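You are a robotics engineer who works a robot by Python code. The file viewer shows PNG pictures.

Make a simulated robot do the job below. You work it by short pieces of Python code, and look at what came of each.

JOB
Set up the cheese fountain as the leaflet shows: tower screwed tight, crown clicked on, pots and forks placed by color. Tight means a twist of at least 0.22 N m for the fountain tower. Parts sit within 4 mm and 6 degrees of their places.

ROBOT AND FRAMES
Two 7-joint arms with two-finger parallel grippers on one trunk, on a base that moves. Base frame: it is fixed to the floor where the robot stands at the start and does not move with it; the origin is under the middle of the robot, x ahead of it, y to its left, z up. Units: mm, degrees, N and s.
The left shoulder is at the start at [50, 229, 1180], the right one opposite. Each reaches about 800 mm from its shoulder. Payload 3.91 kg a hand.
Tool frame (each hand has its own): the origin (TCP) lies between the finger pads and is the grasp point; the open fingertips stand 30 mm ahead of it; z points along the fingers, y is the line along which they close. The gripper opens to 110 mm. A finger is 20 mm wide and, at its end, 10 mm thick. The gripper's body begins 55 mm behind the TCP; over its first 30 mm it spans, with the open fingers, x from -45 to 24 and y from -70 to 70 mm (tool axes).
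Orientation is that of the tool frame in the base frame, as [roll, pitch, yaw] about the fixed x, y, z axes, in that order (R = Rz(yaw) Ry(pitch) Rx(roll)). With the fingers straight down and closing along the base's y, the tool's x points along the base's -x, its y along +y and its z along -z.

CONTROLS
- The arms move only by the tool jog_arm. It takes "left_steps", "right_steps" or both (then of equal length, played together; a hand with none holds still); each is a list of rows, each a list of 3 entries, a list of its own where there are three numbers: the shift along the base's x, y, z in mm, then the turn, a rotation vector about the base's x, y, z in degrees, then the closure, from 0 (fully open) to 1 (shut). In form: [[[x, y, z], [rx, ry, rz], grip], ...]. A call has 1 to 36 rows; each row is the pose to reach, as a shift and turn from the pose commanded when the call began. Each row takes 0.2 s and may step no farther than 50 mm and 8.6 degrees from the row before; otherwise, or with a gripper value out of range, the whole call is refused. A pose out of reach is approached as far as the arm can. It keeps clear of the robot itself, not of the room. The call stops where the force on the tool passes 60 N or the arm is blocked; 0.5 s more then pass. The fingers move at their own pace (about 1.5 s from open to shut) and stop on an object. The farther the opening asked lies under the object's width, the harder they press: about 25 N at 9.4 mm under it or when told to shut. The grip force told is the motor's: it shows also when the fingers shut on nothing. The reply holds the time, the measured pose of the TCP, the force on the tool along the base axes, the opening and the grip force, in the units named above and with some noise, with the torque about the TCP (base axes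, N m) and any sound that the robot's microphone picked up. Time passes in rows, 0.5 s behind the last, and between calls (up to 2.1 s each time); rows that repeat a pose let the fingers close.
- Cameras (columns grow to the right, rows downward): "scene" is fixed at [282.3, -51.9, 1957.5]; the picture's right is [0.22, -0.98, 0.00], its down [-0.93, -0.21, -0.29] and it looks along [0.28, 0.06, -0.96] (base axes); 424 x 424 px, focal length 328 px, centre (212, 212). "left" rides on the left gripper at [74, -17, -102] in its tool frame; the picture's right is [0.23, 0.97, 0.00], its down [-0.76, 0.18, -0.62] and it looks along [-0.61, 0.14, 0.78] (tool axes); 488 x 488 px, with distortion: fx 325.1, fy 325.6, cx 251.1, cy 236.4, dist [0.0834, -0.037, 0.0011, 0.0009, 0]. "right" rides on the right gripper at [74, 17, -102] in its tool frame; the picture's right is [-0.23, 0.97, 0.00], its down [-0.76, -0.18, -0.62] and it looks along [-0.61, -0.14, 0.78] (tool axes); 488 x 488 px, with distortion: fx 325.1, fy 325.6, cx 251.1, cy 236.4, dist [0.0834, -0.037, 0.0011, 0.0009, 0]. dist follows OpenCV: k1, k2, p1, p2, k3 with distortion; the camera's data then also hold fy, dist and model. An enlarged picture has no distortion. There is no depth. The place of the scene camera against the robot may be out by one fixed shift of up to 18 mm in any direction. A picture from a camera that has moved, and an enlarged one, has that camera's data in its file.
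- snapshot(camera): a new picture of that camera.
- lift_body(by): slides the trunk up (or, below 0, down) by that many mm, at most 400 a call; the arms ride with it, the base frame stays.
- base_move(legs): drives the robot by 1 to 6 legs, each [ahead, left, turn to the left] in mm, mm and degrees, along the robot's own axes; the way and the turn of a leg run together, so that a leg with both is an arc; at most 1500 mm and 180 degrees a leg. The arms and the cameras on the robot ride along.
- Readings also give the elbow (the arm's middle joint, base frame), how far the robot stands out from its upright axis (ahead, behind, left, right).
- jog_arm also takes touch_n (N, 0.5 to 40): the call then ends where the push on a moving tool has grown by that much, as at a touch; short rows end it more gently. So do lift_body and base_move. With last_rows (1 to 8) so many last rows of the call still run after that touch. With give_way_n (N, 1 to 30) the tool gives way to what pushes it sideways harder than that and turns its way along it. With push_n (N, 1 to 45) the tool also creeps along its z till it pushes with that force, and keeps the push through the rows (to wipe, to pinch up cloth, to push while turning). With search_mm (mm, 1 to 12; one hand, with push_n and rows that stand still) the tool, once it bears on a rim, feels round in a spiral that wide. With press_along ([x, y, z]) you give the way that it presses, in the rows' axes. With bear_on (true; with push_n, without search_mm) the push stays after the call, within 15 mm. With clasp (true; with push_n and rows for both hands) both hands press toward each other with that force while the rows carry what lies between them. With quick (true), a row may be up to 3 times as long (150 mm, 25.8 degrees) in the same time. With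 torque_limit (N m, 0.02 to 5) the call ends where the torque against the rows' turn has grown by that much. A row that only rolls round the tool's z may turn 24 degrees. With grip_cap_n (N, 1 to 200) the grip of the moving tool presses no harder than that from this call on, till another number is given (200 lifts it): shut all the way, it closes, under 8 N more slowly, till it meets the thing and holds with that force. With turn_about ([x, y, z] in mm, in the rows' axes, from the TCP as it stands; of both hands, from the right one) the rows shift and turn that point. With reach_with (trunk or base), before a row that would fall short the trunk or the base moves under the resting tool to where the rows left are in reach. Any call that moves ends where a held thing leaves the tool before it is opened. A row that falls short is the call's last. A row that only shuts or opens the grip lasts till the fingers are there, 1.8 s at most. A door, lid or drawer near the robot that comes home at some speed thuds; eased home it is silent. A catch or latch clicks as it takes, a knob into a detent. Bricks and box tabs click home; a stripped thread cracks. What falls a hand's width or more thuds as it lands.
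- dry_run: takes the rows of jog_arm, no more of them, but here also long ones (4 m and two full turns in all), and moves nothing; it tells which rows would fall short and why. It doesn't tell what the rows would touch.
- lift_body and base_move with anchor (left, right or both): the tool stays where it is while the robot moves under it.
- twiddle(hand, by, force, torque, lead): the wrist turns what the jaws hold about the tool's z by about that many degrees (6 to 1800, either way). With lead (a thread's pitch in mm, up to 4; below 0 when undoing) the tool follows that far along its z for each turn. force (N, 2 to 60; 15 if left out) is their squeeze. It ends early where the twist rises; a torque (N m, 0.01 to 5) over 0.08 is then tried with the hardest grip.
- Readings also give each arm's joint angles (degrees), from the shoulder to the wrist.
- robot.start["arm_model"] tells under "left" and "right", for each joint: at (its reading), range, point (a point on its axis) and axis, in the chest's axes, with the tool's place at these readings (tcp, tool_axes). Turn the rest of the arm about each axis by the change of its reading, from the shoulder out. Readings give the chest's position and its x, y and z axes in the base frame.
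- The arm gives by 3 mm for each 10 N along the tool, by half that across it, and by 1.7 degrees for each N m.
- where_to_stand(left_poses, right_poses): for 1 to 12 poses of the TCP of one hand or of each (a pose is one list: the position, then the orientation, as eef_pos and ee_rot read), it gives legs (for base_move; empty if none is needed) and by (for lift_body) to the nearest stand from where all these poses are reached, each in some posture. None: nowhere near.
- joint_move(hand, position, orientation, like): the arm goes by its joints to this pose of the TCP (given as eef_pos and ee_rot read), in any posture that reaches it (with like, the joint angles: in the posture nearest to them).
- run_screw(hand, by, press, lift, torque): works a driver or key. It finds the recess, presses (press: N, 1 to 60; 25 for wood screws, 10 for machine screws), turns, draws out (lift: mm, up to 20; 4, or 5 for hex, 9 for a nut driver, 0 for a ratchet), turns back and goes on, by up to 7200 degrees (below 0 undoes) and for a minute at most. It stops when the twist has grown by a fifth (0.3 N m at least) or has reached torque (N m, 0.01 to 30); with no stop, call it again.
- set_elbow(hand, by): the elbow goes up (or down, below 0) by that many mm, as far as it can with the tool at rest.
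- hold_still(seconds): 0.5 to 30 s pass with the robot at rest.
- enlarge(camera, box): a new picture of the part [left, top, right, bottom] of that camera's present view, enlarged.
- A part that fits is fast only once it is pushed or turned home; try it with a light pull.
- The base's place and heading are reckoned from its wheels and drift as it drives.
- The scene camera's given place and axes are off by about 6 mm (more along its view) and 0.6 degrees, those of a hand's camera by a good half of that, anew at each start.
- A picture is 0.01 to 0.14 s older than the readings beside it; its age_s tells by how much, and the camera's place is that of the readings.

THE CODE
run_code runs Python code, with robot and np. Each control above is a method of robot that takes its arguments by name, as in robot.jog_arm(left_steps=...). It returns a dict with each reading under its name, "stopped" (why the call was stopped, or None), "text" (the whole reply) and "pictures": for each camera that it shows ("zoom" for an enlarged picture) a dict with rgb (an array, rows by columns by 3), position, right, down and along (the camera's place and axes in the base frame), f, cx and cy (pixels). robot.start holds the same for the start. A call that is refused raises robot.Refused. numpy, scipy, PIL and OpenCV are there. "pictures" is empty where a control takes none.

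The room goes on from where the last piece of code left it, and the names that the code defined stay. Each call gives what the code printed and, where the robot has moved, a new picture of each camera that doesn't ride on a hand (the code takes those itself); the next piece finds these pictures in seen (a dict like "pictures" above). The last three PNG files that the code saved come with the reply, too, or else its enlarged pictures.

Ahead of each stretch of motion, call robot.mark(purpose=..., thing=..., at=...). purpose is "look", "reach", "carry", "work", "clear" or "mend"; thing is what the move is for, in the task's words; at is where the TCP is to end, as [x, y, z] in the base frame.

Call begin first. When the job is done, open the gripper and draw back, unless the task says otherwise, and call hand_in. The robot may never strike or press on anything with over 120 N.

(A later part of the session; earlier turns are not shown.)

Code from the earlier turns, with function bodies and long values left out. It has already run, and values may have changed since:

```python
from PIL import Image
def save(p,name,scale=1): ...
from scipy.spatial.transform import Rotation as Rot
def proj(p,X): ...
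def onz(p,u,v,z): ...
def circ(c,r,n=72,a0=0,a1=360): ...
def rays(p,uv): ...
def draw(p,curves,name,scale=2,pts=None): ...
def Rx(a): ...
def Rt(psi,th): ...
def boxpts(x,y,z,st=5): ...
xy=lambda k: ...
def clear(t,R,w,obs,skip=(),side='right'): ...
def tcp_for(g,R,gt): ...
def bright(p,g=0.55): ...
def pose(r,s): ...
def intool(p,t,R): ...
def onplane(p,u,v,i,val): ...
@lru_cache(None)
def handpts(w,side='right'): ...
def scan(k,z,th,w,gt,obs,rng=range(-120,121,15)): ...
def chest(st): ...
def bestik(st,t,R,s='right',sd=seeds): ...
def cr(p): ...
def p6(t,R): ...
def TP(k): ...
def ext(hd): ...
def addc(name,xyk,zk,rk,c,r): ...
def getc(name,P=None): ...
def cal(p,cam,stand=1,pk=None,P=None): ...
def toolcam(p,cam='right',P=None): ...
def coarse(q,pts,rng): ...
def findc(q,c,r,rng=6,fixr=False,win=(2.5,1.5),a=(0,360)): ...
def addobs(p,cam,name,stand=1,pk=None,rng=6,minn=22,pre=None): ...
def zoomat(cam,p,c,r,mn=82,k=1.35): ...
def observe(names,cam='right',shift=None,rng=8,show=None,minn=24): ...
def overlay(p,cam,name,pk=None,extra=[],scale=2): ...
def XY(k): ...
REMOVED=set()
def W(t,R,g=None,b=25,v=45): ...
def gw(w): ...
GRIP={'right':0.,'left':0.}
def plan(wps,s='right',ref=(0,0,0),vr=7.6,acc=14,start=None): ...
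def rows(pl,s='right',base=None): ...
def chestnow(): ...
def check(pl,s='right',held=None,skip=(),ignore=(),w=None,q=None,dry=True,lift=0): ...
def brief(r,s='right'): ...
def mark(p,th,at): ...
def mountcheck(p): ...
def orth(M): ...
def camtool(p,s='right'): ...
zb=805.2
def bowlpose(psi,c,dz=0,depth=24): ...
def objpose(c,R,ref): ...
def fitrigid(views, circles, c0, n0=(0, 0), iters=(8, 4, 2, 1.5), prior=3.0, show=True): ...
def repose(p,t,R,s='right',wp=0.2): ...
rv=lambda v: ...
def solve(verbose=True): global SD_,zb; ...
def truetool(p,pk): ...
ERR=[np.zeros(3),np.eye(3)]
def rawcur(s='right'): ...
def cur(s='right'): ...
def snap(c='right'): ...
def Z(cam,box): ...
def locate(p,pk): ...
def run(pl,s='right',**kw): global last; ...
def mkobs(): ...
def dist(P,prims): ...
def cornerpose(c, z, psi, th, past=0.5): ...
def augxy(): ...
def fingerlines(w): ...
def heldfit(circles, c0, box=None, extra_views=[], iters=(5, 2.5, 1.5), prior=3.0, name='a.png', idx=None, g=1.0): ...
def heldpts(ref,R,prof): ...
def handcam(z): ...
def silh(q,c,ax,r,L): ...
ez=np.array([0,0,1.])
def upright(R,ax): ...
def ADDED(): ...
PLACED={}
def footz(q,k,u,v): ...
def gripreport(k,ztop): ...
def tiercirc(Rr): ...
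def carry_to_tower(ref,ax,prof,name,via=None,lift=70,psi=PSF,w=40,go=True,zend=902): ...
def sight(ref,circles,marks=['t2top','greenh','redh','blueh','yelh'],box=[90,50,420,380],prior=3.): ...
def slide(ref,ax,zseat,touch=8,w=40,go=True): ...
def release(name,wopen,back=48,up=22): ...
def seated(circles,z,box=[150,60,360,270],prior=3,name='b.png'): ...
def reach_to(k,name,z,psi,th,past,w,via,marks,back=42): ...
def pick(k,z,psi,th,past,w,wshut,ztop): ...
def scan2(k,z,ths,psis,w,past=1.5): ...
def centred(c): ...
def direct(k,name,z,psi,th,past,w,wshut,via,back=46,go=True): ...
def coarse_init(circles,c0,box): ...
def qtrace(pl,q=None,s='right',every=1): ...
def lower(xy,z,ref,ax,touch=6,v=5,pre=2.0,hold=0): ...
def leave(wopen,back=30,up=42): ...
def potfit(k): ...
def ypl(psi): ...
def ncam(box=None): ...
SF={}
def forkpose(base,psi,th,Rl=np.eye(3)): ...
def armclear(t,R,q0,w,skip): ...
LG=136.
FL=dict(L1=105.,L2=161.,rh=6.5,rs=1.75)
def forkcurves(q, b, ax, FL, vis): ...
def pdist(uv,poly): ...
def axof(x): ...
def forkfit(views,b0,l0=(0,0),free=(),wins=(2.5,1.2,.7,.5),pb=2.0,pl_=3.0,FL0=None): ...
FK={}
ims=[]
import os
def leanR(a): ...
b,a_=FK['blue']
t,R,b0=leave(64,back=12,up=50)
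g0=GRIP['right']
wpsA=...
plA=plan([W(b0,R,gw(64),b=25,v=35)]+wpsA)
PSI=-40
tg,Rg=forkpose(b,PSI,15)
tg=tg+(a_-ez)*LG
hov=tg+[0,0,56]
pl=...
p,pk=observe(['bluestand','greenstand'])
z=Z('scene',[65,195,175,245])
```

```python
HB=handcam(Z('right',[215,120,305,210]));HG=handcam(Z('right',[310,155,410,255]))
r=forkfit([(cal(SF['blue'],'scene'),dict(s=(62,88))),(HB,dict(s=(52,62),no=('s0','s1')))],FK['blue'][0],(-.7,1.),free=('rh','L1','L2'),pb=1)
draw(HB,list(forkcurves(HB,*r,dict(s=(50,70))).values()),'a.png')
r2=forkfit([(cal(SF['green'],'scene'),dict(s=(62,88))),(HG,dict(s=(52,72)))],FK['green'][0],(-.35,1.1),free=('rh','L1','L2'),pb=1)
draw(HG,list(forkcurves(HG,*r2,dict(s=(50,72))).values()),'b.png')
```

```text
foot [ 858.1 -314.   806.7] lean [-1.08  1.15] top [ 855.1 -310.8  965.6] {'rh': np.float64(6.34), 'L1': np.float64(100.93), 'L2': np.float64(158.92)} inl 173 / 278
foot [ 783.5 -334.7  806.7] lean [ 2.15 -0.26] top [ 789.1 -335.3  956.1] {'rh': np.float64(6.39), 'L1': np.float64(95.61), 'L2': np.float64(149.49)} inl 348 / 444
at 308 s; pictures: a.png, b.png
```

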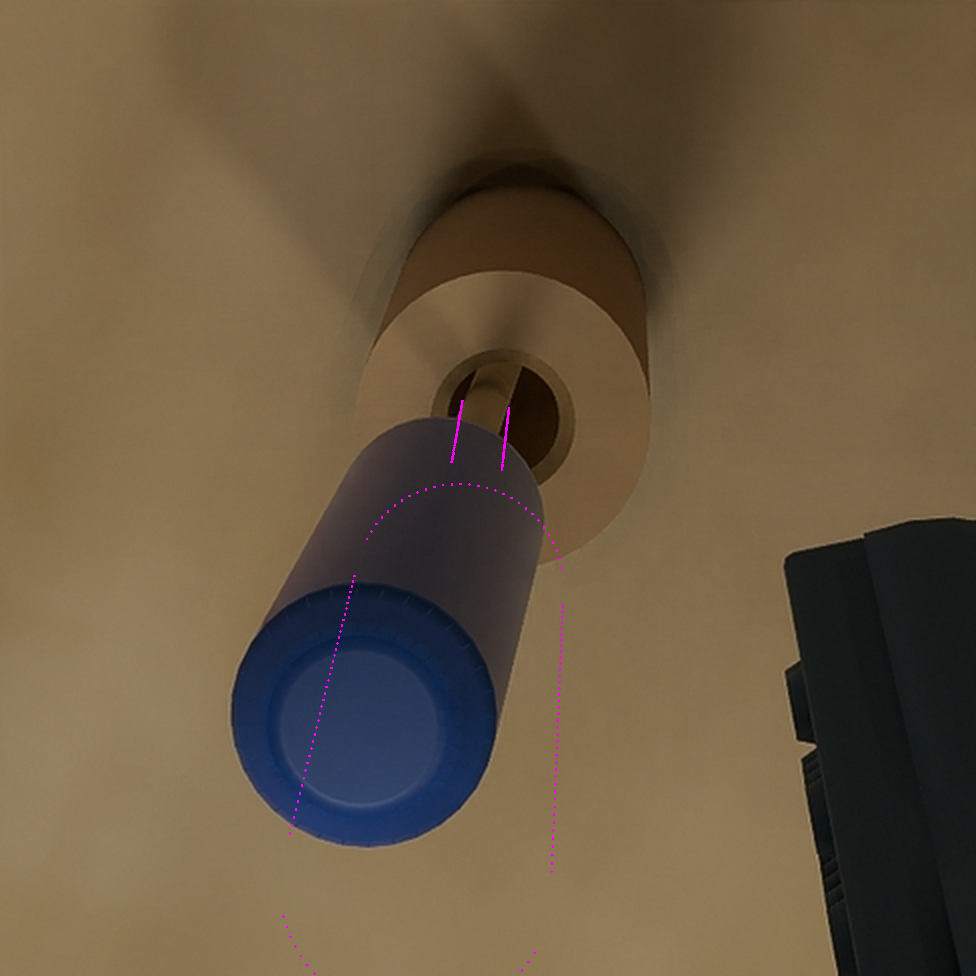

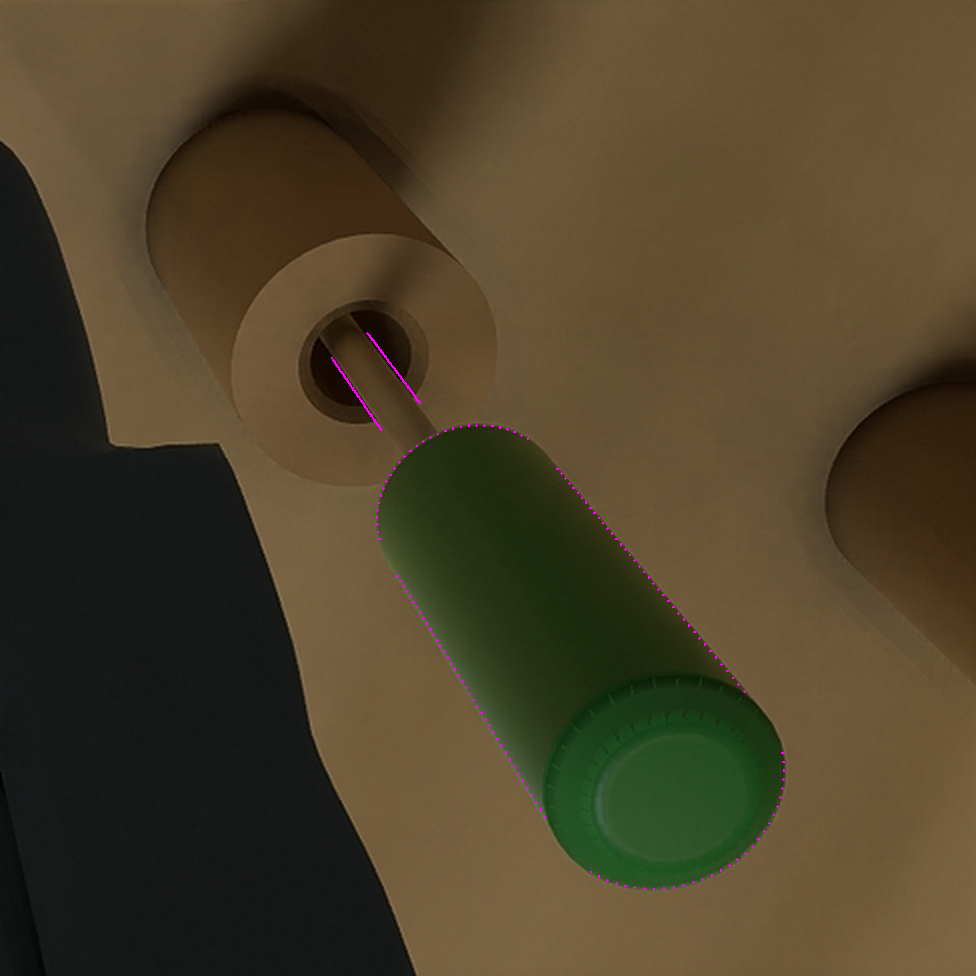

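```python
FL.update(L1=95.5,L2=149.5,rh=6.35)
def init_from_top(k,u,v):
    q=cal(SF[k],'scene');sc=q['rgb'].shape[0]/640;top=np.array(onz(q,u*sc,v*sc,zb+FL['L2']));return np.r_[XY(k+'stand'),zb],np.degrees(np.arctan((top[:2]-XY(k+'stand'))/FL['L2']))
TOPPX=dict(blue=(419,211),green=(1056-640,205),yel=(417,873-640),red=(1060-640,882-640))
b0,l0=init_from_top('blue',*TOPPX['blue']);print(l0)
r=forkfit([(cal(SF['blue'],'scene'),dict(s=(58,80))),(HB,dict(s=(44,52)))],b0,l0,free=('rh','L1','L2'),pb=1.5,wins=(2.5,1.5,1,.6,.5))
draw(HB,list(forkcurves(HB,*r,dict(s=(44,52))).values()),'a.png')
FK['blue']=r[:2];FK['green']=r2[:2]
for k in('yel','red'):
    b0,l0=init_from_top(k,*TOPPX[k]);FK[k]=forkfit([(cal(SF[k],'scene'),dict(s=(58,80)))],b0,l0,pb=.7)[:2]
```

```text
[ 1.85111596 -0.18032565]
foot [ 855.5 -312.9  806.7] lean [ 2.11 -0.21] top [ 861.  -313.4  956. ] {'rh': np.float64(6.43), 'L1': np.float64(95.51), 'L2': np.float64(149.39)} inl 333 / 448
foot [ 711.9 -356.9  806.7] lean [ 2.06 -0.05] top [ 717.3 -357.   956.1] {} inl 174 / 225
foot [ 640.1 -378.2  806.7] lean [ 2.07 -0.33] top [ 645.5 -379.1  956.1] {} inl 181 / 213
at 308 s; pictures: a.png
```

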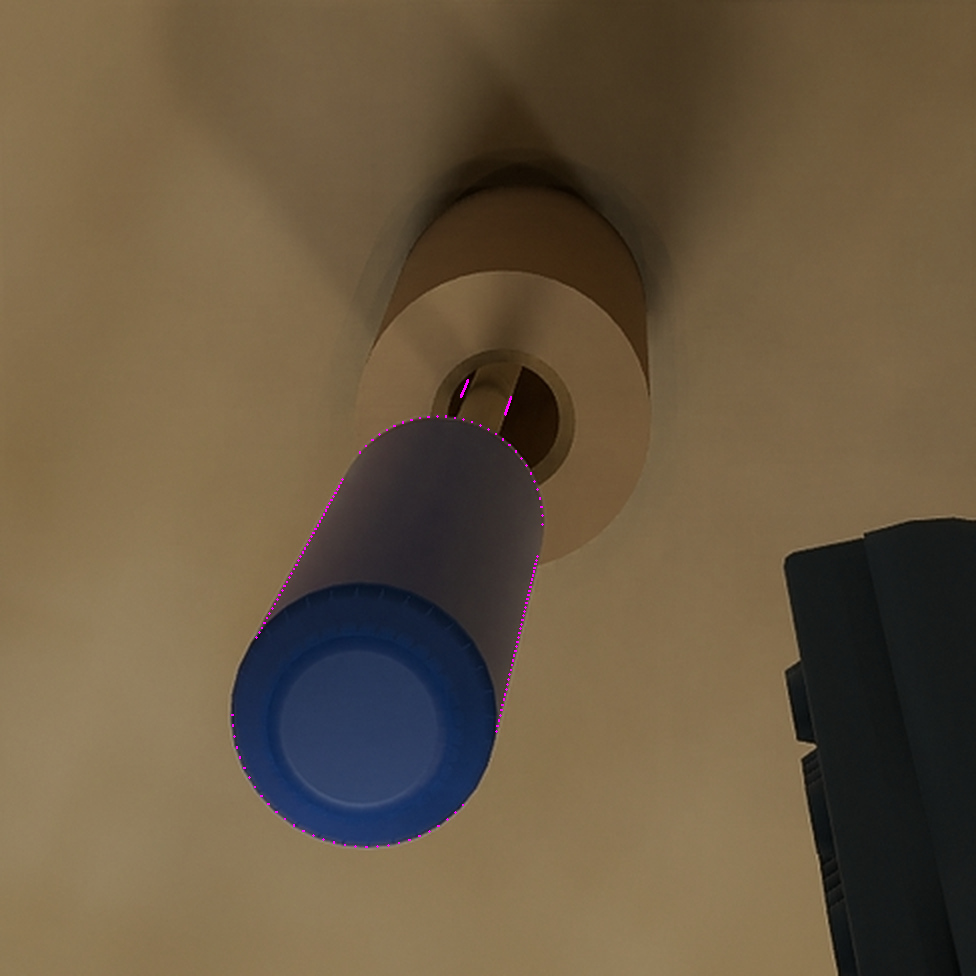

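```python
LG=126.
b,a_=FK['blue'];tg,Rg=forkpose(b,PSI,15,leanR(a_));print(tg.round(1),cur()[0].round(1))
pl=plan([W(tg+a_*30,Rg,gw(32),b=20,v=25),W(tg,Rg,gw(28),v=20)]);check(pl,skip=('bluefork',))
run(pl+[(tg,Rg,gw(2))])
t,R=cur();print('axis point in tool',(R.T@(b+a_*LG-t)).round(1))
p=snap();save(p,'a.png',2)
HB2=handcam(Z('right',[190,95,320,255]));save(HB2,'b.png',2)
```

```text
[ 858.6 -312.3  940.4] [ 853.5 -310.7 1005.8]
5 rows; ik err 0.0 margin 42 q_end [  49.   90.  -83.   53.  100.  -55. -130.] elbow [ 555. -280. 1253.] | body/greenfork:22.0@4 body/bluefork:26.0@4 fing/greenfork:37.1@4 fing/bluestand:52.1@4 fing/greenstand:70.2@4 body/yelfork:76.9@4
dry: every row is in reach
t 309.8 stop None tcp [ 858.3 -311.   941.8] w 12.1 gf 25.0 F [0.0, -1.4, -0.3] T [-0.02, 0.03, 0.01] q [48.9, 90.1, -82.8, 53.1, 99.9, -55.5, -130.1] elb [558.3, -280.0, 1253.4] chest [121.6, 46.5, 1263.4]
  >> right joints allow a turn about the tool's z of: [300.0, -40.0]
  err [-0.1  0.8  1.4] [0.1  0.26 0.04]
axis point in tool [0.3 0.1 9.5]
at 310 s; pictures: scene, a.png, b.png
```

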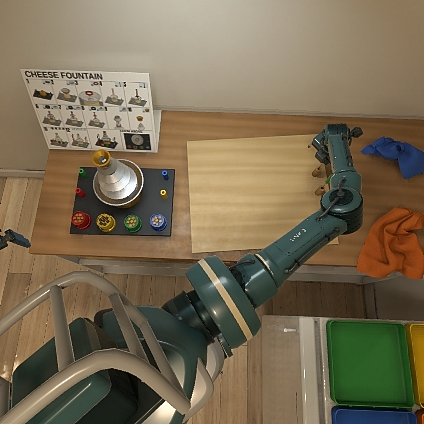

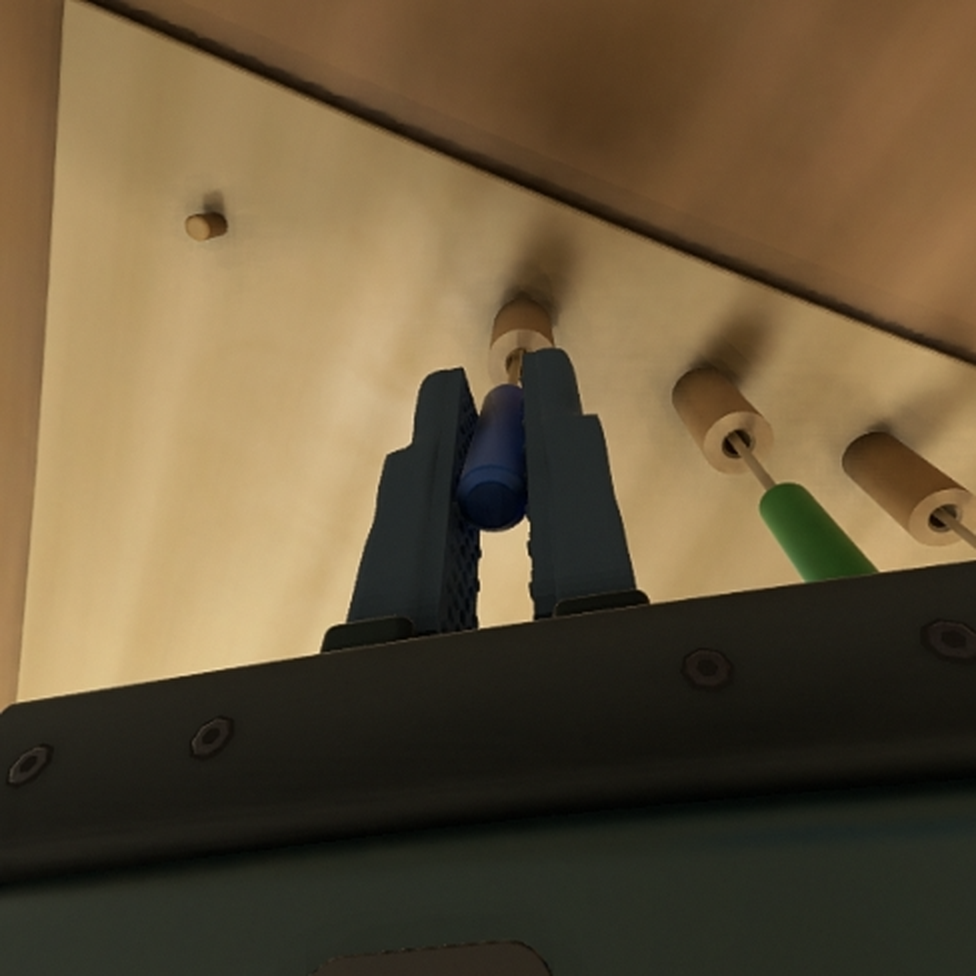

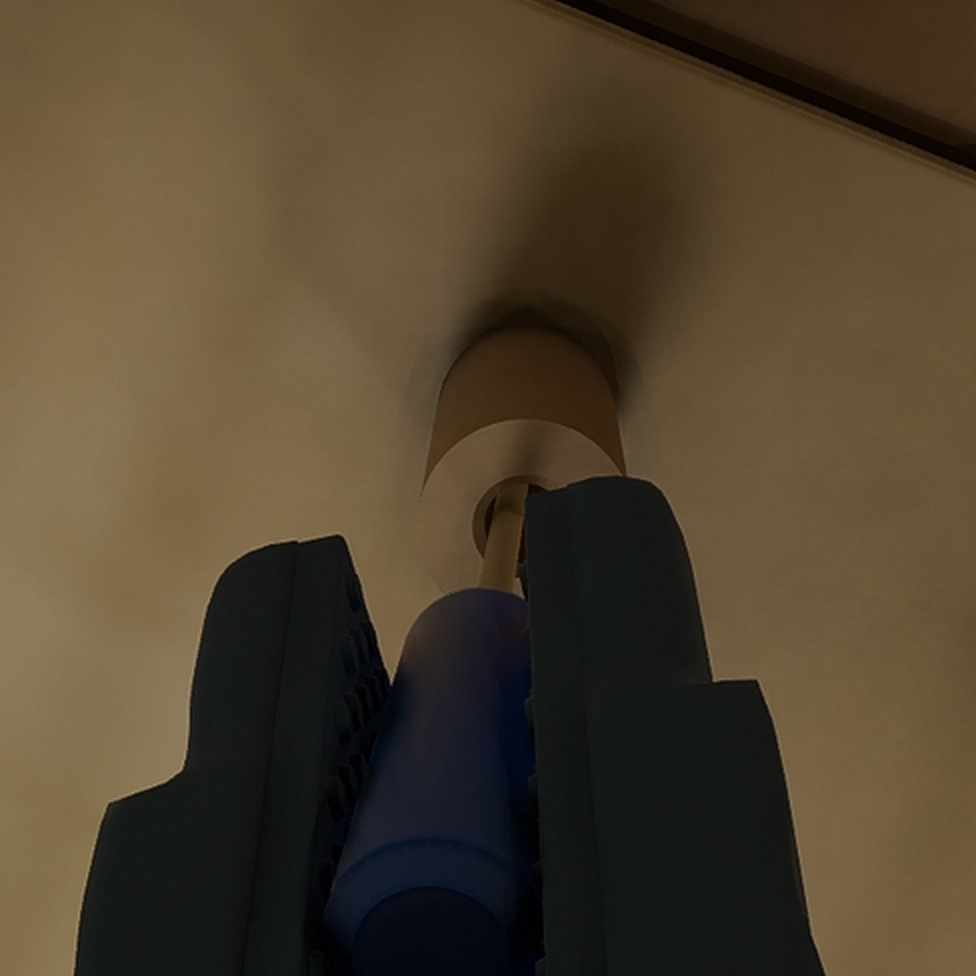

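```python
p,pk=observe(['greenstand','yelstand']);solve(False);locate(p,pk)
t,R=cur();ref=R.T@(b-t);ax=R.T@a_;print(ref.round(2),ax.round(4))
HB2=handcam(Z('right',[205,135,305,275]))
rr=forkfit([(HB2,dict(s=(48,72),h=(100,112),no=('h0','h1','bot')))],b,(2.11,-.21),pb=.7,wins=(1.2,.8,.5))
draw(bright(HB2,.7),list(forkcurves(HB2,*rr,dict(s=(48,72))).values()),'a.png')
ref2=R.T@(rr[0]-t);ax2=R.T@rr[1];print(ref2.round(2),ax2.round(4))
REMOVED.add('bluefork')
def forkheld(ref,ax): 
    Ra=leanR(ax) if ax[2]>0 else leanR(-ax)
    return np.concatenate([ref+ax*L+circ([0,0,0],r,8)@Ra.T for L,r in [(0,3),(15,3),(30,2),(50,2),(70,2),(95,6.5),(110,6.5)]])
held=forkheld(ref,ax);c0=t+R@ref
Rp=upright(Rt(10,15),ax);c=np.r_[XY('blueh'),868]
Ru=upright(R,ax)
pl=plan([W(objpose(c0+[0,0,76],Ru,ref),Ru,b=20,v=35),W(objpose([790,-60,888],upright(Rt(-17,15),ax),ref),upright(Rt(-17,15),ax),b=100),W(objpose(c+[3,-12,18],Rp,ref),Rp,b=18),W(objpose(c,Rp,ref),Rp,v=20)],ref=ref)
check(pl,held=held,w=12,skip=('bluestand',));print([ (t_+R_@ref-c0).round(1).tolist() for t_,R_,g in pl[:5]])
```

```text
greenstand:[-1.3  0.7] dr0.07 n54 | yelstand:miss
obs 276 bad [('t4rim', 'scene', None, 1.0)] zb 806.8 F [622.9 360.1] right [ 0.12 -4.64 -0.96  0.14 -0.06 -0.01]
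local error [ 0.86 -0.43 -0.94] [-0.07 -0.03 -0.07] sd [0.44 0.43 0.64 0.09 0.09 0.1 ]
[-32.18   0.43 130.27] [ 0.2559  0.002  -0.9667]
foot [ 855.7 -312.6  806.7] lean [2.16 0.13] top [ 861.3 -312.3  956.1] {} inl 79 / 112
[-3.2190e+01  6.0000e-02  1.3026e+02] [ 0.2528 -0.0032 -0.9675]
18 rows; ik err 0.0 margin 24 q_end [  66.   48.  -70.   92.   60.  -89. -104.] elbow [ 621.  -81. 1181.] | held/blueh:6.7@17 body/greenfork:30.6@0 fing/greenfork:45.1@0 body/tower2:59.0@17 held/greenfork:60.6@2 held/greenstand:61.3@1
dry: every row is in reach
[[-0.0, 0.0, 8.2], [-0.0, 0.0, 29.0], [-0.1, 0.3, 60.8], [-7.9, 30.6, 76.6], [-18.7, 72.1, 77.5]]
at 310 s; pictures: scene, a.png
```

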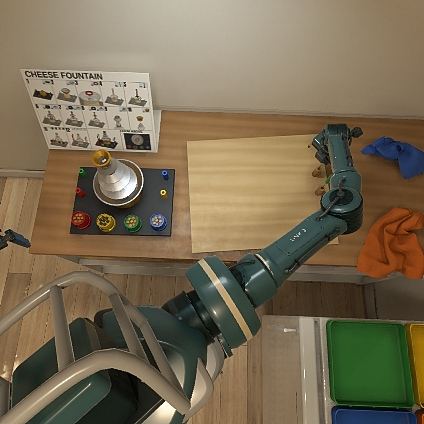

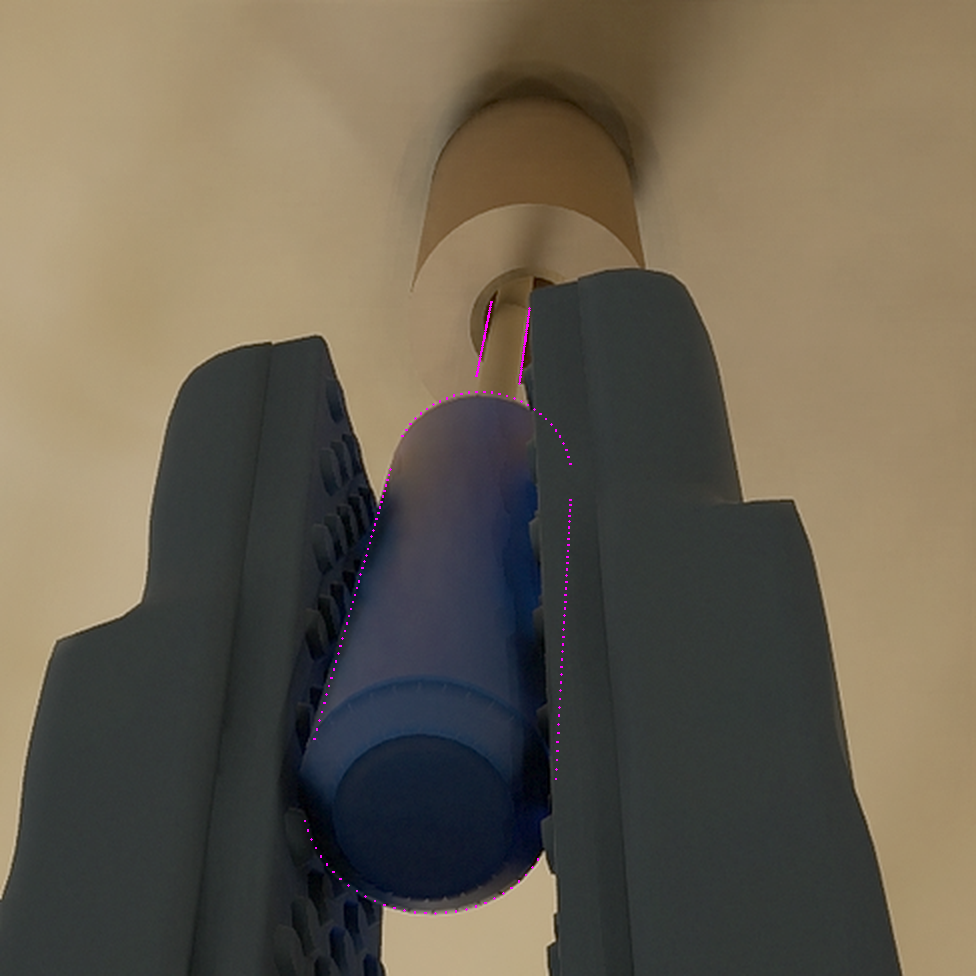

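```python
ref,ax=ref2,ax2
c0=t+R@ref;Ru=upright(R,ax);Rp=upright(Rt(10,15),ax);Rm_=upright(Rt(-17,15),ax)
pl=plan([W(objpose(c0+[0.3,0,84],Ru,ref),Ru,b=20,v=24),W(objpose([790,-60,892],Rm_,ref),Rm_,b=100),W(objpose(c+[3,-12,20],Rp,ref),Rp,b=18),W(objpose(c,Rp,ref),Rp,v=20)],ref=ref)
print([ (t_+R_@ref-c0).round(1).tolist() for t_,R_,g in pl[:6]])
mark('carry','blue fork',objpose(np.r_[XY('blueh'),812],Rp,ref));run(pl)
ERR[0]=np.array([.3,0,0]);ERR[1]=np.eye(3)
p,pk=observe(['yelh','blueh','bluering']);solve(False);locate(p,pk)
t,R=cur();print('foot',(t+R@ref).round(1),'holder',XY('blueh').round(1))
save(p,'a.png',2)
H=handcam(Z('right',[225,130,295,200]));draw(H,[circ(np.r_[XY('blueh'),862],9,40),circ(t+R@ref,.3,6)],'b.png')
s=cal(snap('scene'),'scene');u,v=proj(s,t+R@ref+[0,0,15])[0];S=cal(Z('scene',[u-14,v-14,u+14,v+14]),'scene');draw(S,[circ(np.r_[XY('blueh'),862],9,40),circ(t+R@ref,.3,6)],'c.png')
```

```text
[[0.0, -0.0, 8.2], [0.1, -0.0, 28.2], [0.2, -0.0, 51.0], [-0.2, 1.9, 74.6], [-8.0, 31.8, 84.2], [-18.8, 73.1, 84.4]]
t 314.0 stop None tcp [ 703.9  224.1 1002.6] w 12.0 gf 24.9 F [-0.4, 1.2, -0.2] T [-0.03, 0.02, -0.02] q [66.8, 48.7, -71.1, 92.1, 60.6, -88.2, -102.7] elb [619.1, -82.1, 1182.0] chest [121.7, 46.5, 1263.5]
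  >> right joints allow a turn about the tool's z of: [340.0, -70.0]
  err [-1.5 -0.4 -0.5] [-0.11 -0.3  -0.35]
yelh:miss | blueh:[-1.2 -0.3] dr-0.01 n68 | bluering:miss
obs 277 bad [('t4rim', 'scene', None, 1.0)] zb 806.8 F [622.9 360.1] right [ 0.11 -4.63 -0.99  0.14 -0.06 -0.01]
local error [ 1.36  0.42 -0.19] [-0.02 -0.02 -0.11] sd [0.41 0.44 0.69 0.09 0.09 0.1 ]
foot [707.6 225.  868.3] holder [708.  224.7]
at 314 s; pictures: scene, a.png, b.png, c.png
```

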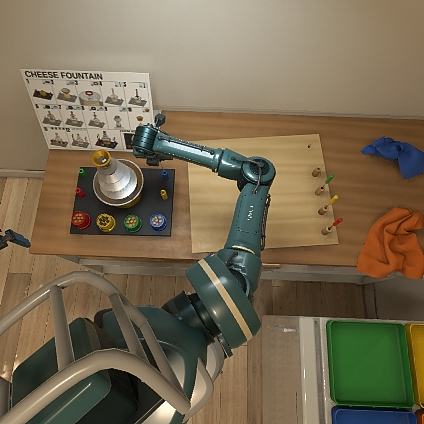

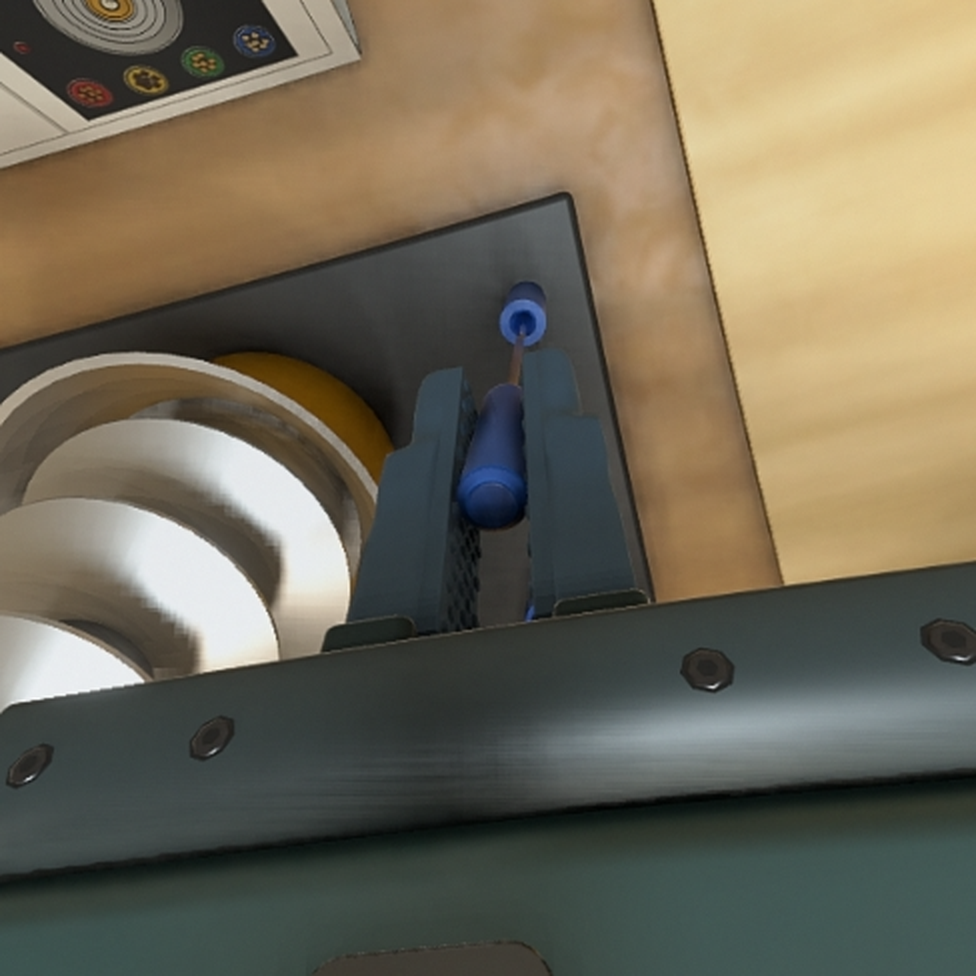

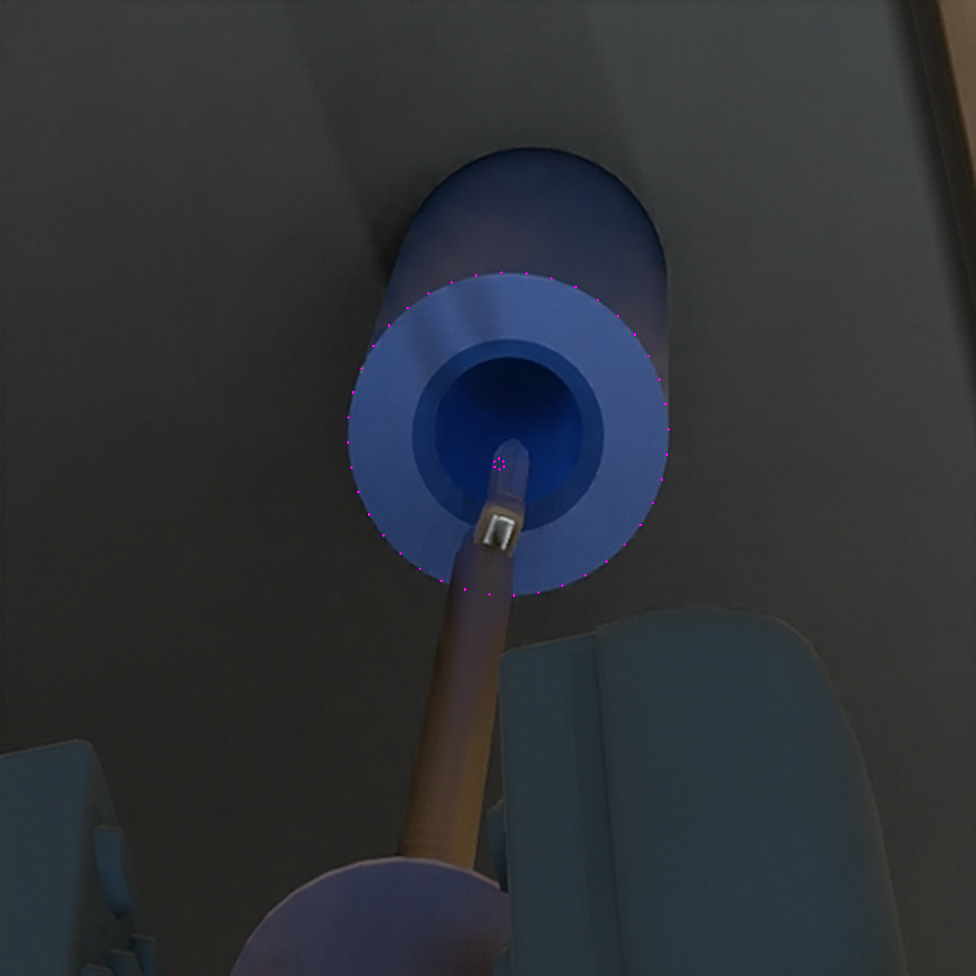

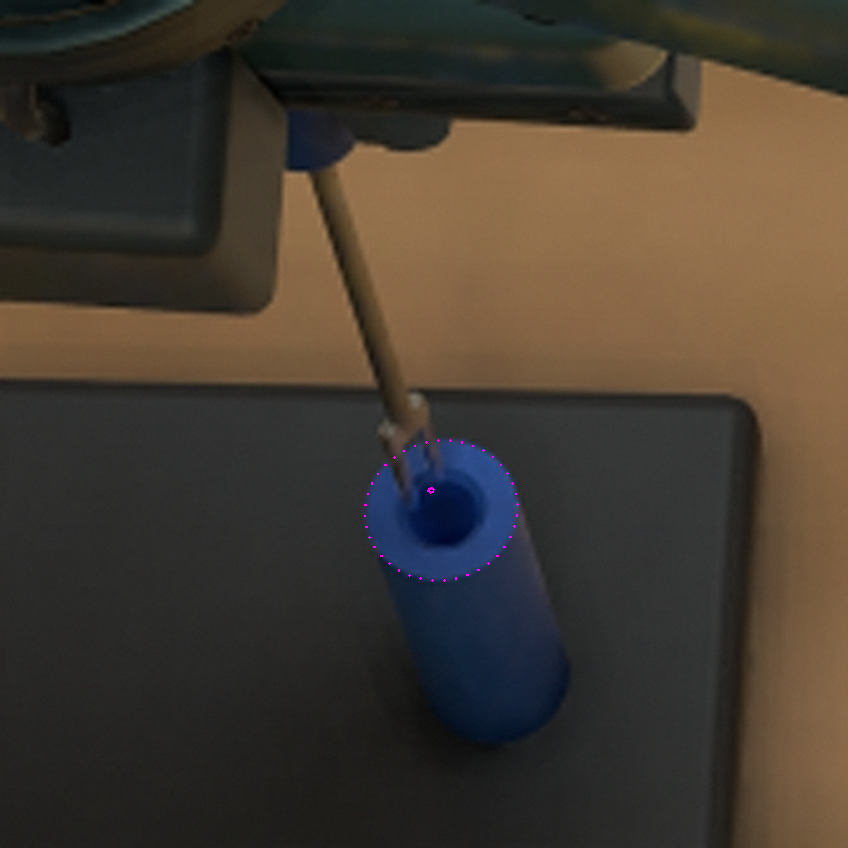

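```python
def ray1(q,u,v): d=rays(q,np.array([[u,v]],float))[0];return q['position'],d/np.linalg.norm(d)
def tri2(obs):
    A=np.zeros((3,3));B=np.zeros(3);rs=[ray1(*o) for o in obs]
    for o,d in rs: M=np.eye(3)-np.outer(d,d);A+=M;B+=M@o
    X=np.linalg.solve(A,B);return X,[round(float(np.linalg.norm(np.cross(X-o,d))),2) for o,d in rs]
A_,e=tri2([(H,513/2,443/2),(S,439/2,474/2)]);print('tine A',A_.round(1),e)
B_=np.array(onz(S,409/2,500/2,A_[2]));print('tine B',B_.round(1),'span',np.linalg.norm(A_-B_).round(1),'dir',np.degrees(np.arctan2(*(A_-B_)[1::-1])).round())
tip=(A_+B_)/2;print('tip',tip.round(1),'in tool',(R.T@(tip-t)).round(2),'foot',ref.round(2))
A2,e=tri2([(H,500/2,522/2),(S,417/2,401/2)]);print('shoulder A',A2.round(1),e)
```

```text
tine A [709.1 224.2 870.2] [0.03, 0.03]
tine B [705.1 226.7 870.2] span 4.8 dir -32.0
tip [707.1 225.5 870.2] in tool [-32.13  -0.45 128.29] foot [-3.2190e+01  6.0000e-02  1.3026e+02]
shoulder A [709.2 224.1 890.5] [0.08, 0.08]
at 314 s; pictures: none, as the robot has not moved
```

```python
ref=R.T@(tip-t);top=t+R@(ref2+ax2*140);ax=R.T@(top-tip);ax/=np.linalg.norm(ax)
lower(XY('blueh'),812.3,ref,ax,touch=4,pre=3)
p=snap();save(p,'a.png',2)
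```

```text
t 316.9 stop None tcp [706.3 225.2 945.6] w 12.0 gf 24.9 F [0.9, -0.7, 2.7] T [-0.04, 0.01, 0.0] q [61.6, 46.9, -73.1, 88.1, 56.6, -81.5, -102.6] elb [614.1, -78.6, 1160.7] chest [121.4, 46.4, 1263.5]
  >> right joints allow a turn about the tool's z of: [340.0, -70.0]
  err [1.4 1.5 0.9] [ 0.13 -0.18  0.  ]
bottom [709.7 226.6 813.2] tilt 0.22
at 317 s; pictures: scene, a.png
```

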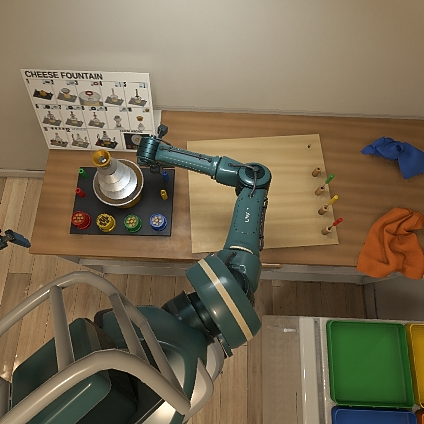

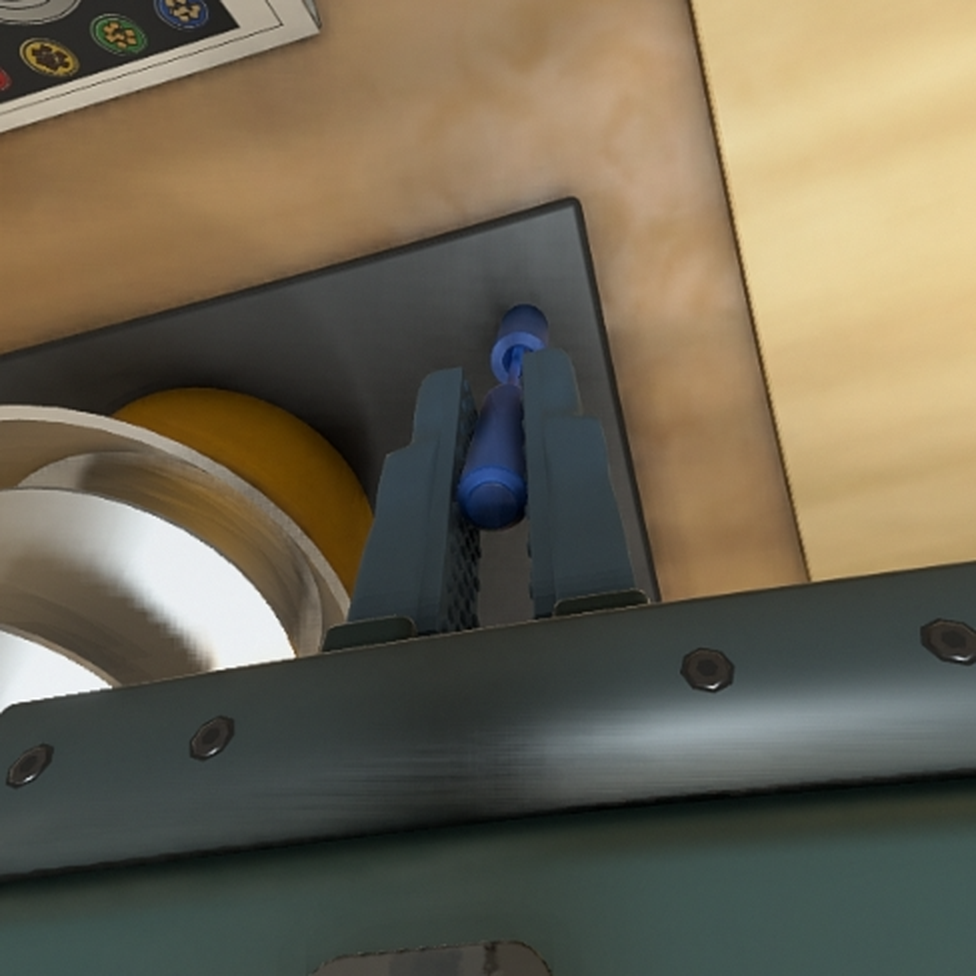

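```python
PLACED['bluefork2']=[(XY('blueh'),3,5,862,907),(XY('blueh'),10,12,907,961.5)]
GT=np.array([0,-.35,10.]);LG=122.
for th in (32,38,44):
    for zz in (812,870):
        print(th,zz,' | '.join(f'{psi}: '+armclear(*forkpose(np.r_[XY('greenh'),zz],psi,th),[60,0,-90,40,20,-60,-90],34,('greenh',)) for psi in (22,27,32,37)))
for th in (40,):
    print(' | '.join(f'{psi}: '+armclear(*forkpose(FK['green'][0],psi,th),[30,98,-95,95,45,-60,-40],34,('greenfork',)) for psi in (-80,-70,-60,-50,-40)))
```

```text
32 812 22: e14 m11 j4:19 a34 h36tower | 27: e4 m0 j4:2 a37 h32tower | 32: e0 m12 j4:18 a23 h30tower | 37: e0 m16 j4:25 a13 h25tower
32 870 22: e0 m11 j4:20 a64 h49tower | 27: e0 m16 j4:28 a56 h42tower | 32: e0 m19 j4:33 a50 h35tower | 37: e0 m22 j4:37 a45 h29tower
38 812 22: e1 m5 j4:7 a47 h34tower | 27: e0 m13 j4:24 a31 h29tower | 32: e0 m18 j4:31 a20 h24tower | 37: e0 m21 j4:36 a11 h20tower
38 870 22: e0 m16 j4:31 a58 h47tower | 27: e0 m19 j4:37 a50 h41tower | 32: e0 m22 j4:42 a44 h33tower | 37: e0 m25 j4:45 a38 h24tower
44 812 22: e0 m11 j4:23 a45 h32tower | 27: e0 m16 j4:32 a33 h27tower | 32: e0 m20 j4:37 a23 h20tower | 37: e0 m23 j4:42 a14 h15tower
44 870 22: e0 m18 j4:37 a55 h45tower | 27: e0 m21 j4:43 a47 h40tower | 32: e0 m24 j4:47 a40 h33tower | 37: e0 m27 j4:51 a33 h24tower
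-80: e0 m46 j4:80 a131 h35yelfo | -70: e0 m49 j4:85 a123 h29yelfo | -60: e0 m46 j4:90 a114 h20yelfo | -50: e0 m43 j4:93 a105 h11yelfo | -40: e0 m40 j4:95 a96 h4yelfo
at 317 s; pictures: none, as the robot has not moved
```

```python
def uprelease(name,wopen=38,up=56,back=8):
    t,R=cur();d=R[:,2]*[1,1,0];d/=np.linalg.norm(d);e=t+[0,0,up]-d*back
    mark('clear',name,e);GRIP['right']=gw(wopen);run([(t,R,gw(wopen))]+plan([W(e,R,gw(wopen),v=35)],acc=22))
b,a_=FK['green'];PSI=-75;TH=44
tg,Rg=forkpose(b,PSI,TH,leanR(a_));hov=tg-Rg[:,2]*44
t,R=cur();wps=[W([745,0,1000],Rt(-30,28),gw(36),b=100),W(hov+[-12,60,18],Rt(PSI+6,TH-3),gw(36),b=40),W(hov,Rg,gw(36))]
q=check(plan([W(t+[-8,0,56],R,gw(38))]+wps),skip=('bluefork2',),w=36)
uprelease('blue fork')
ERR[0]=np.array([.5,0,-.3]);ERR[1]=np.eye(3)
pl=plan(wps);check(pl)
mark('reach','green fork',tg);run(pl)
p,pk=observe(['greenstand','yelstand','bluestand']);solve(False);locate(p,pk)
save(p,'a.png',2)
s=cal(snap('scene'),'scene');u,v=proj(s,np.r_[XY('blueh'),900])[0];save(Z('scene',[u-22,v-22,u+22,v+22]),'b.png',2)
```

```text
17 rows; ik err 0.0 margin 26 q_end [ 47.  97. -82.  88.  57. -78. -54.] elbow [ 537. -299. 1277.] | fing/greenfork:6.3@16 fing/yelfork:44.0@16 body/bluefork2:44.7@0 body/tower2:47.8@0 fing/bowl:51.5@0 fing/blueh:61.3@0
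dry: every row is in reach
t 318.7 stop None tcp [ 698.2  223.1 1000.2] w 38.1 gf 0.1 F [0.4, 0.1, 0.5] T [0.0, 0.0, -0.01] q [65.8, 48.9, -70.5, 93.5, 59.9, -88.4, -102.3] elb [619.7, -84.8, 1179.9] chest [121.6, 46.5, 1263.4]
  >> right joints allow a turn about the tool's z of: [340.0, -70.0]
  err [-0.2 -0.7 -1.4] [-0.02  0.1   0.5 ]
16 rows; ik err 0.0 margin 26 q_end [ 46.  97. -82.  88.  57. -78. -53.] elbow [ 538. -299. 1277.] | fing/greenfork:6.3@15 fing/bluefork2:6.6@1 fing/yelfork:44.0@15 body/tower2:65.4@0 body/greenfork:73.1@15 body/yelfork:78.5@15
dry: every row is in reach
t 322.4 stop None tcp [ 779.4 -298.8  967.9] w 36.2 gf 0.1 F [-0.3, 0.2, -1.0] T [0.01, 0.01, 0.01] q [40.8, 97.0, -77.4, 88.0, 57.8, -77.2, -52.9] elb [538.2, -299.5, 1279.3] chest [121.6, 46.5, 1263.5]
  >> right joints allow a turn about the tool's z of: [220.0, -120.0]
  err [ 0.4  0.5 -0.4] [ 0.42 -0.15 -0.06]
greenstand:[ 0.6 -0.3] dr0.02 n46 | yelstand:[ 0.5 -0.4] dr0.02 n67 | bluestand:miss
obs 279 bad [('t4rim', 'scene', None, 1.0)] zb 806.8 F [622.9 360.1] right [ 0.11 -4.63 -0.99  0.14 -0.06 -0.02]
local error [-0.3  -0.04 -0.37] [-0.02  0.02 -0.09] sd [0.42 0.42 0.41 0.09 0.09 0.07]
at 322 s; pictures: scene, a.png, b.png
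```

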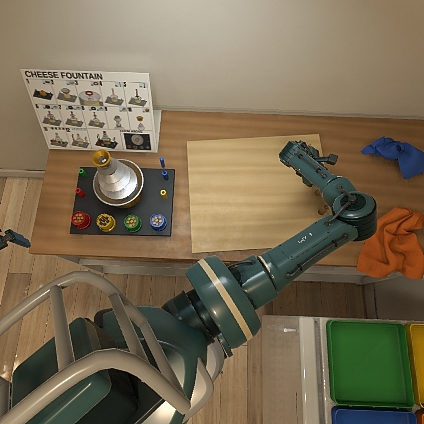

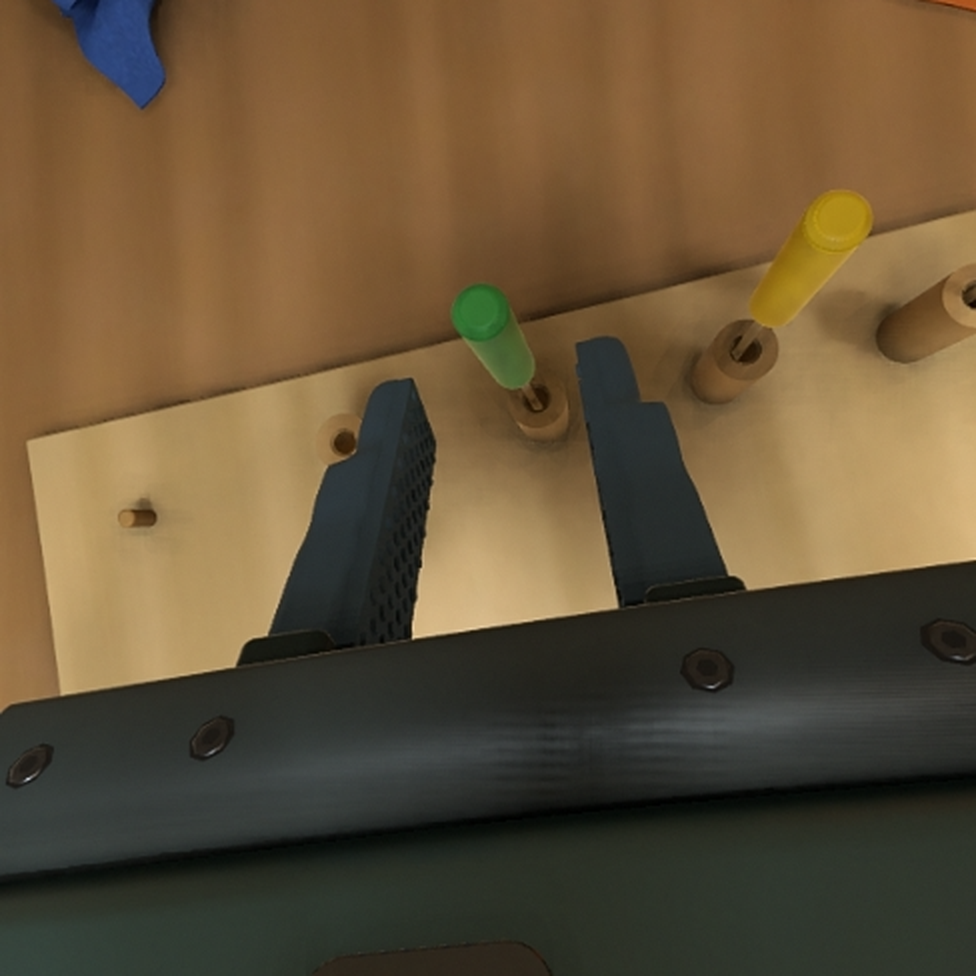

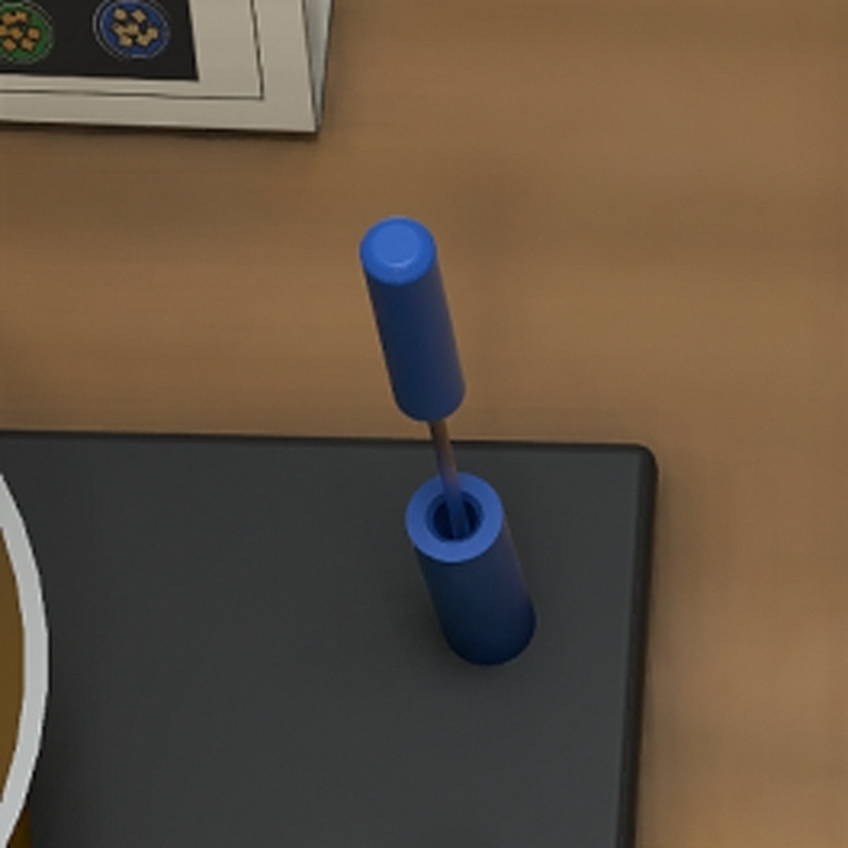

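```python
HG2=handcam(Z('right',[205,130,305,230]));HY=handcam(Z('right',[335,85,455,205]))
r2=forkfit([(cal(SF['green'],'scene'),dict(s=(58,80))),(HG,dict(s=(52,72))),(HG2,dict(s=(46,66)))],FK['green'][0],(2.15,-.26),pb=1,wins=(1.5,.8,.5))
draw(HG2,list(forkcurves(HG2,*r2,dict(s=(46,66))).values()),'a.png');FK['green']=r2[:2]
r3=forkfit([(cal(SF['yel'],'scene'),dict(s=(58,80))),(HY,dict(s=(50,72)))],FK['yel'][0],(2.06,-.05),pb=1,wins=(1.5,.8,.5));FK['yel']=r3[:2]
b,a_=FK['green'];tg,Rg=forkpose(b,PSI,TH,leanR(a_))
pl=plan([W(tg,Rg,gw(28),v=20)]);check(pl,skip=('greenfork',))
run(pl+[(tg,Rg,gw(2))])
p,pk=observe(['yelstand','bluestand']);solve(False);locate(p,pk)
t,R=cur();print('axis point in tool',(R.T@(b+a_*LG-t)).round(1))
ref=R.T@(b+2*a_-t);ax=R.T@a_;print(ref.round(2),ax.round(4))
HG3=handcam(Z('right',[190,150,310,290]))
draw(bright(HG3,.7),list(forkcurves(HG3,b,a_,FL,dict(s=(2,72))).values()),'b.png')
```

```text
foot [ 783.4 -334.6  806.7] lean [ 2.17 -0.28] top [ 789.1 -335.3  956.1] {} inl 531 / 663
foot [ 711.6 -356.6  806.7] lean [ 2.17 -0.18] top [ 717.3 -357.   956.1] {} inl 320 / 428
4 rows; ik err 0.0 margin 39 q_end [ 37.  94. -80.  81.  58. -70. -54.] elbow [ 546. -291. 1268.] | body/greenfork:29.2@3 body/yelfork:36.3@3 fing/yelfork:41.8@2 fing/greenstand:50.5@3 fing/bluestand:62.5@3 fing/yelstand:67.2@3
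dry: every row is in reach
t 324.2 stop None tcp [ 785.8 -329.5  937.8] w 12.0 gf 25.1 F [-0.9, 0.4, -0.5] T [-0.01, 0.02, 0.01] q [37.9, 94.3, -80.6, 80.6, 58.0, -69.9, -53.5] elb [546.4, -291.5, 1269.2] chest [121.7, 46.5, 1263.5]
  >> right joints allow a turn about the tool's z of: [220.0, -110.0]
  err [-0.7 -0.9  1.5] [-0.22 -0.25 -0.22]
yelstand:miss | bluestand:[ 0.3 -1.2] dr0.06 n56
obs 280 bad [('t4rim', 'scene', None, 1.0)] zb 806.8 F [622.9 360.1] right [ 0.11 -4.61 -1.01  0.14 -0.06 -0.02]
local error [ 0.02  1.18 -0.84] [ 0.09  0.1  -0.04] sd [0.42 0.41 0.64 0.09 0.09 0.1 ]
axis point in tool [-0.4 -0.7 11. ]
[-84.01  -0.37  97.12] [ 0.6964 -0.0025 -0.7176]
at 324 s; pictures: scene, a.png, b.png
```

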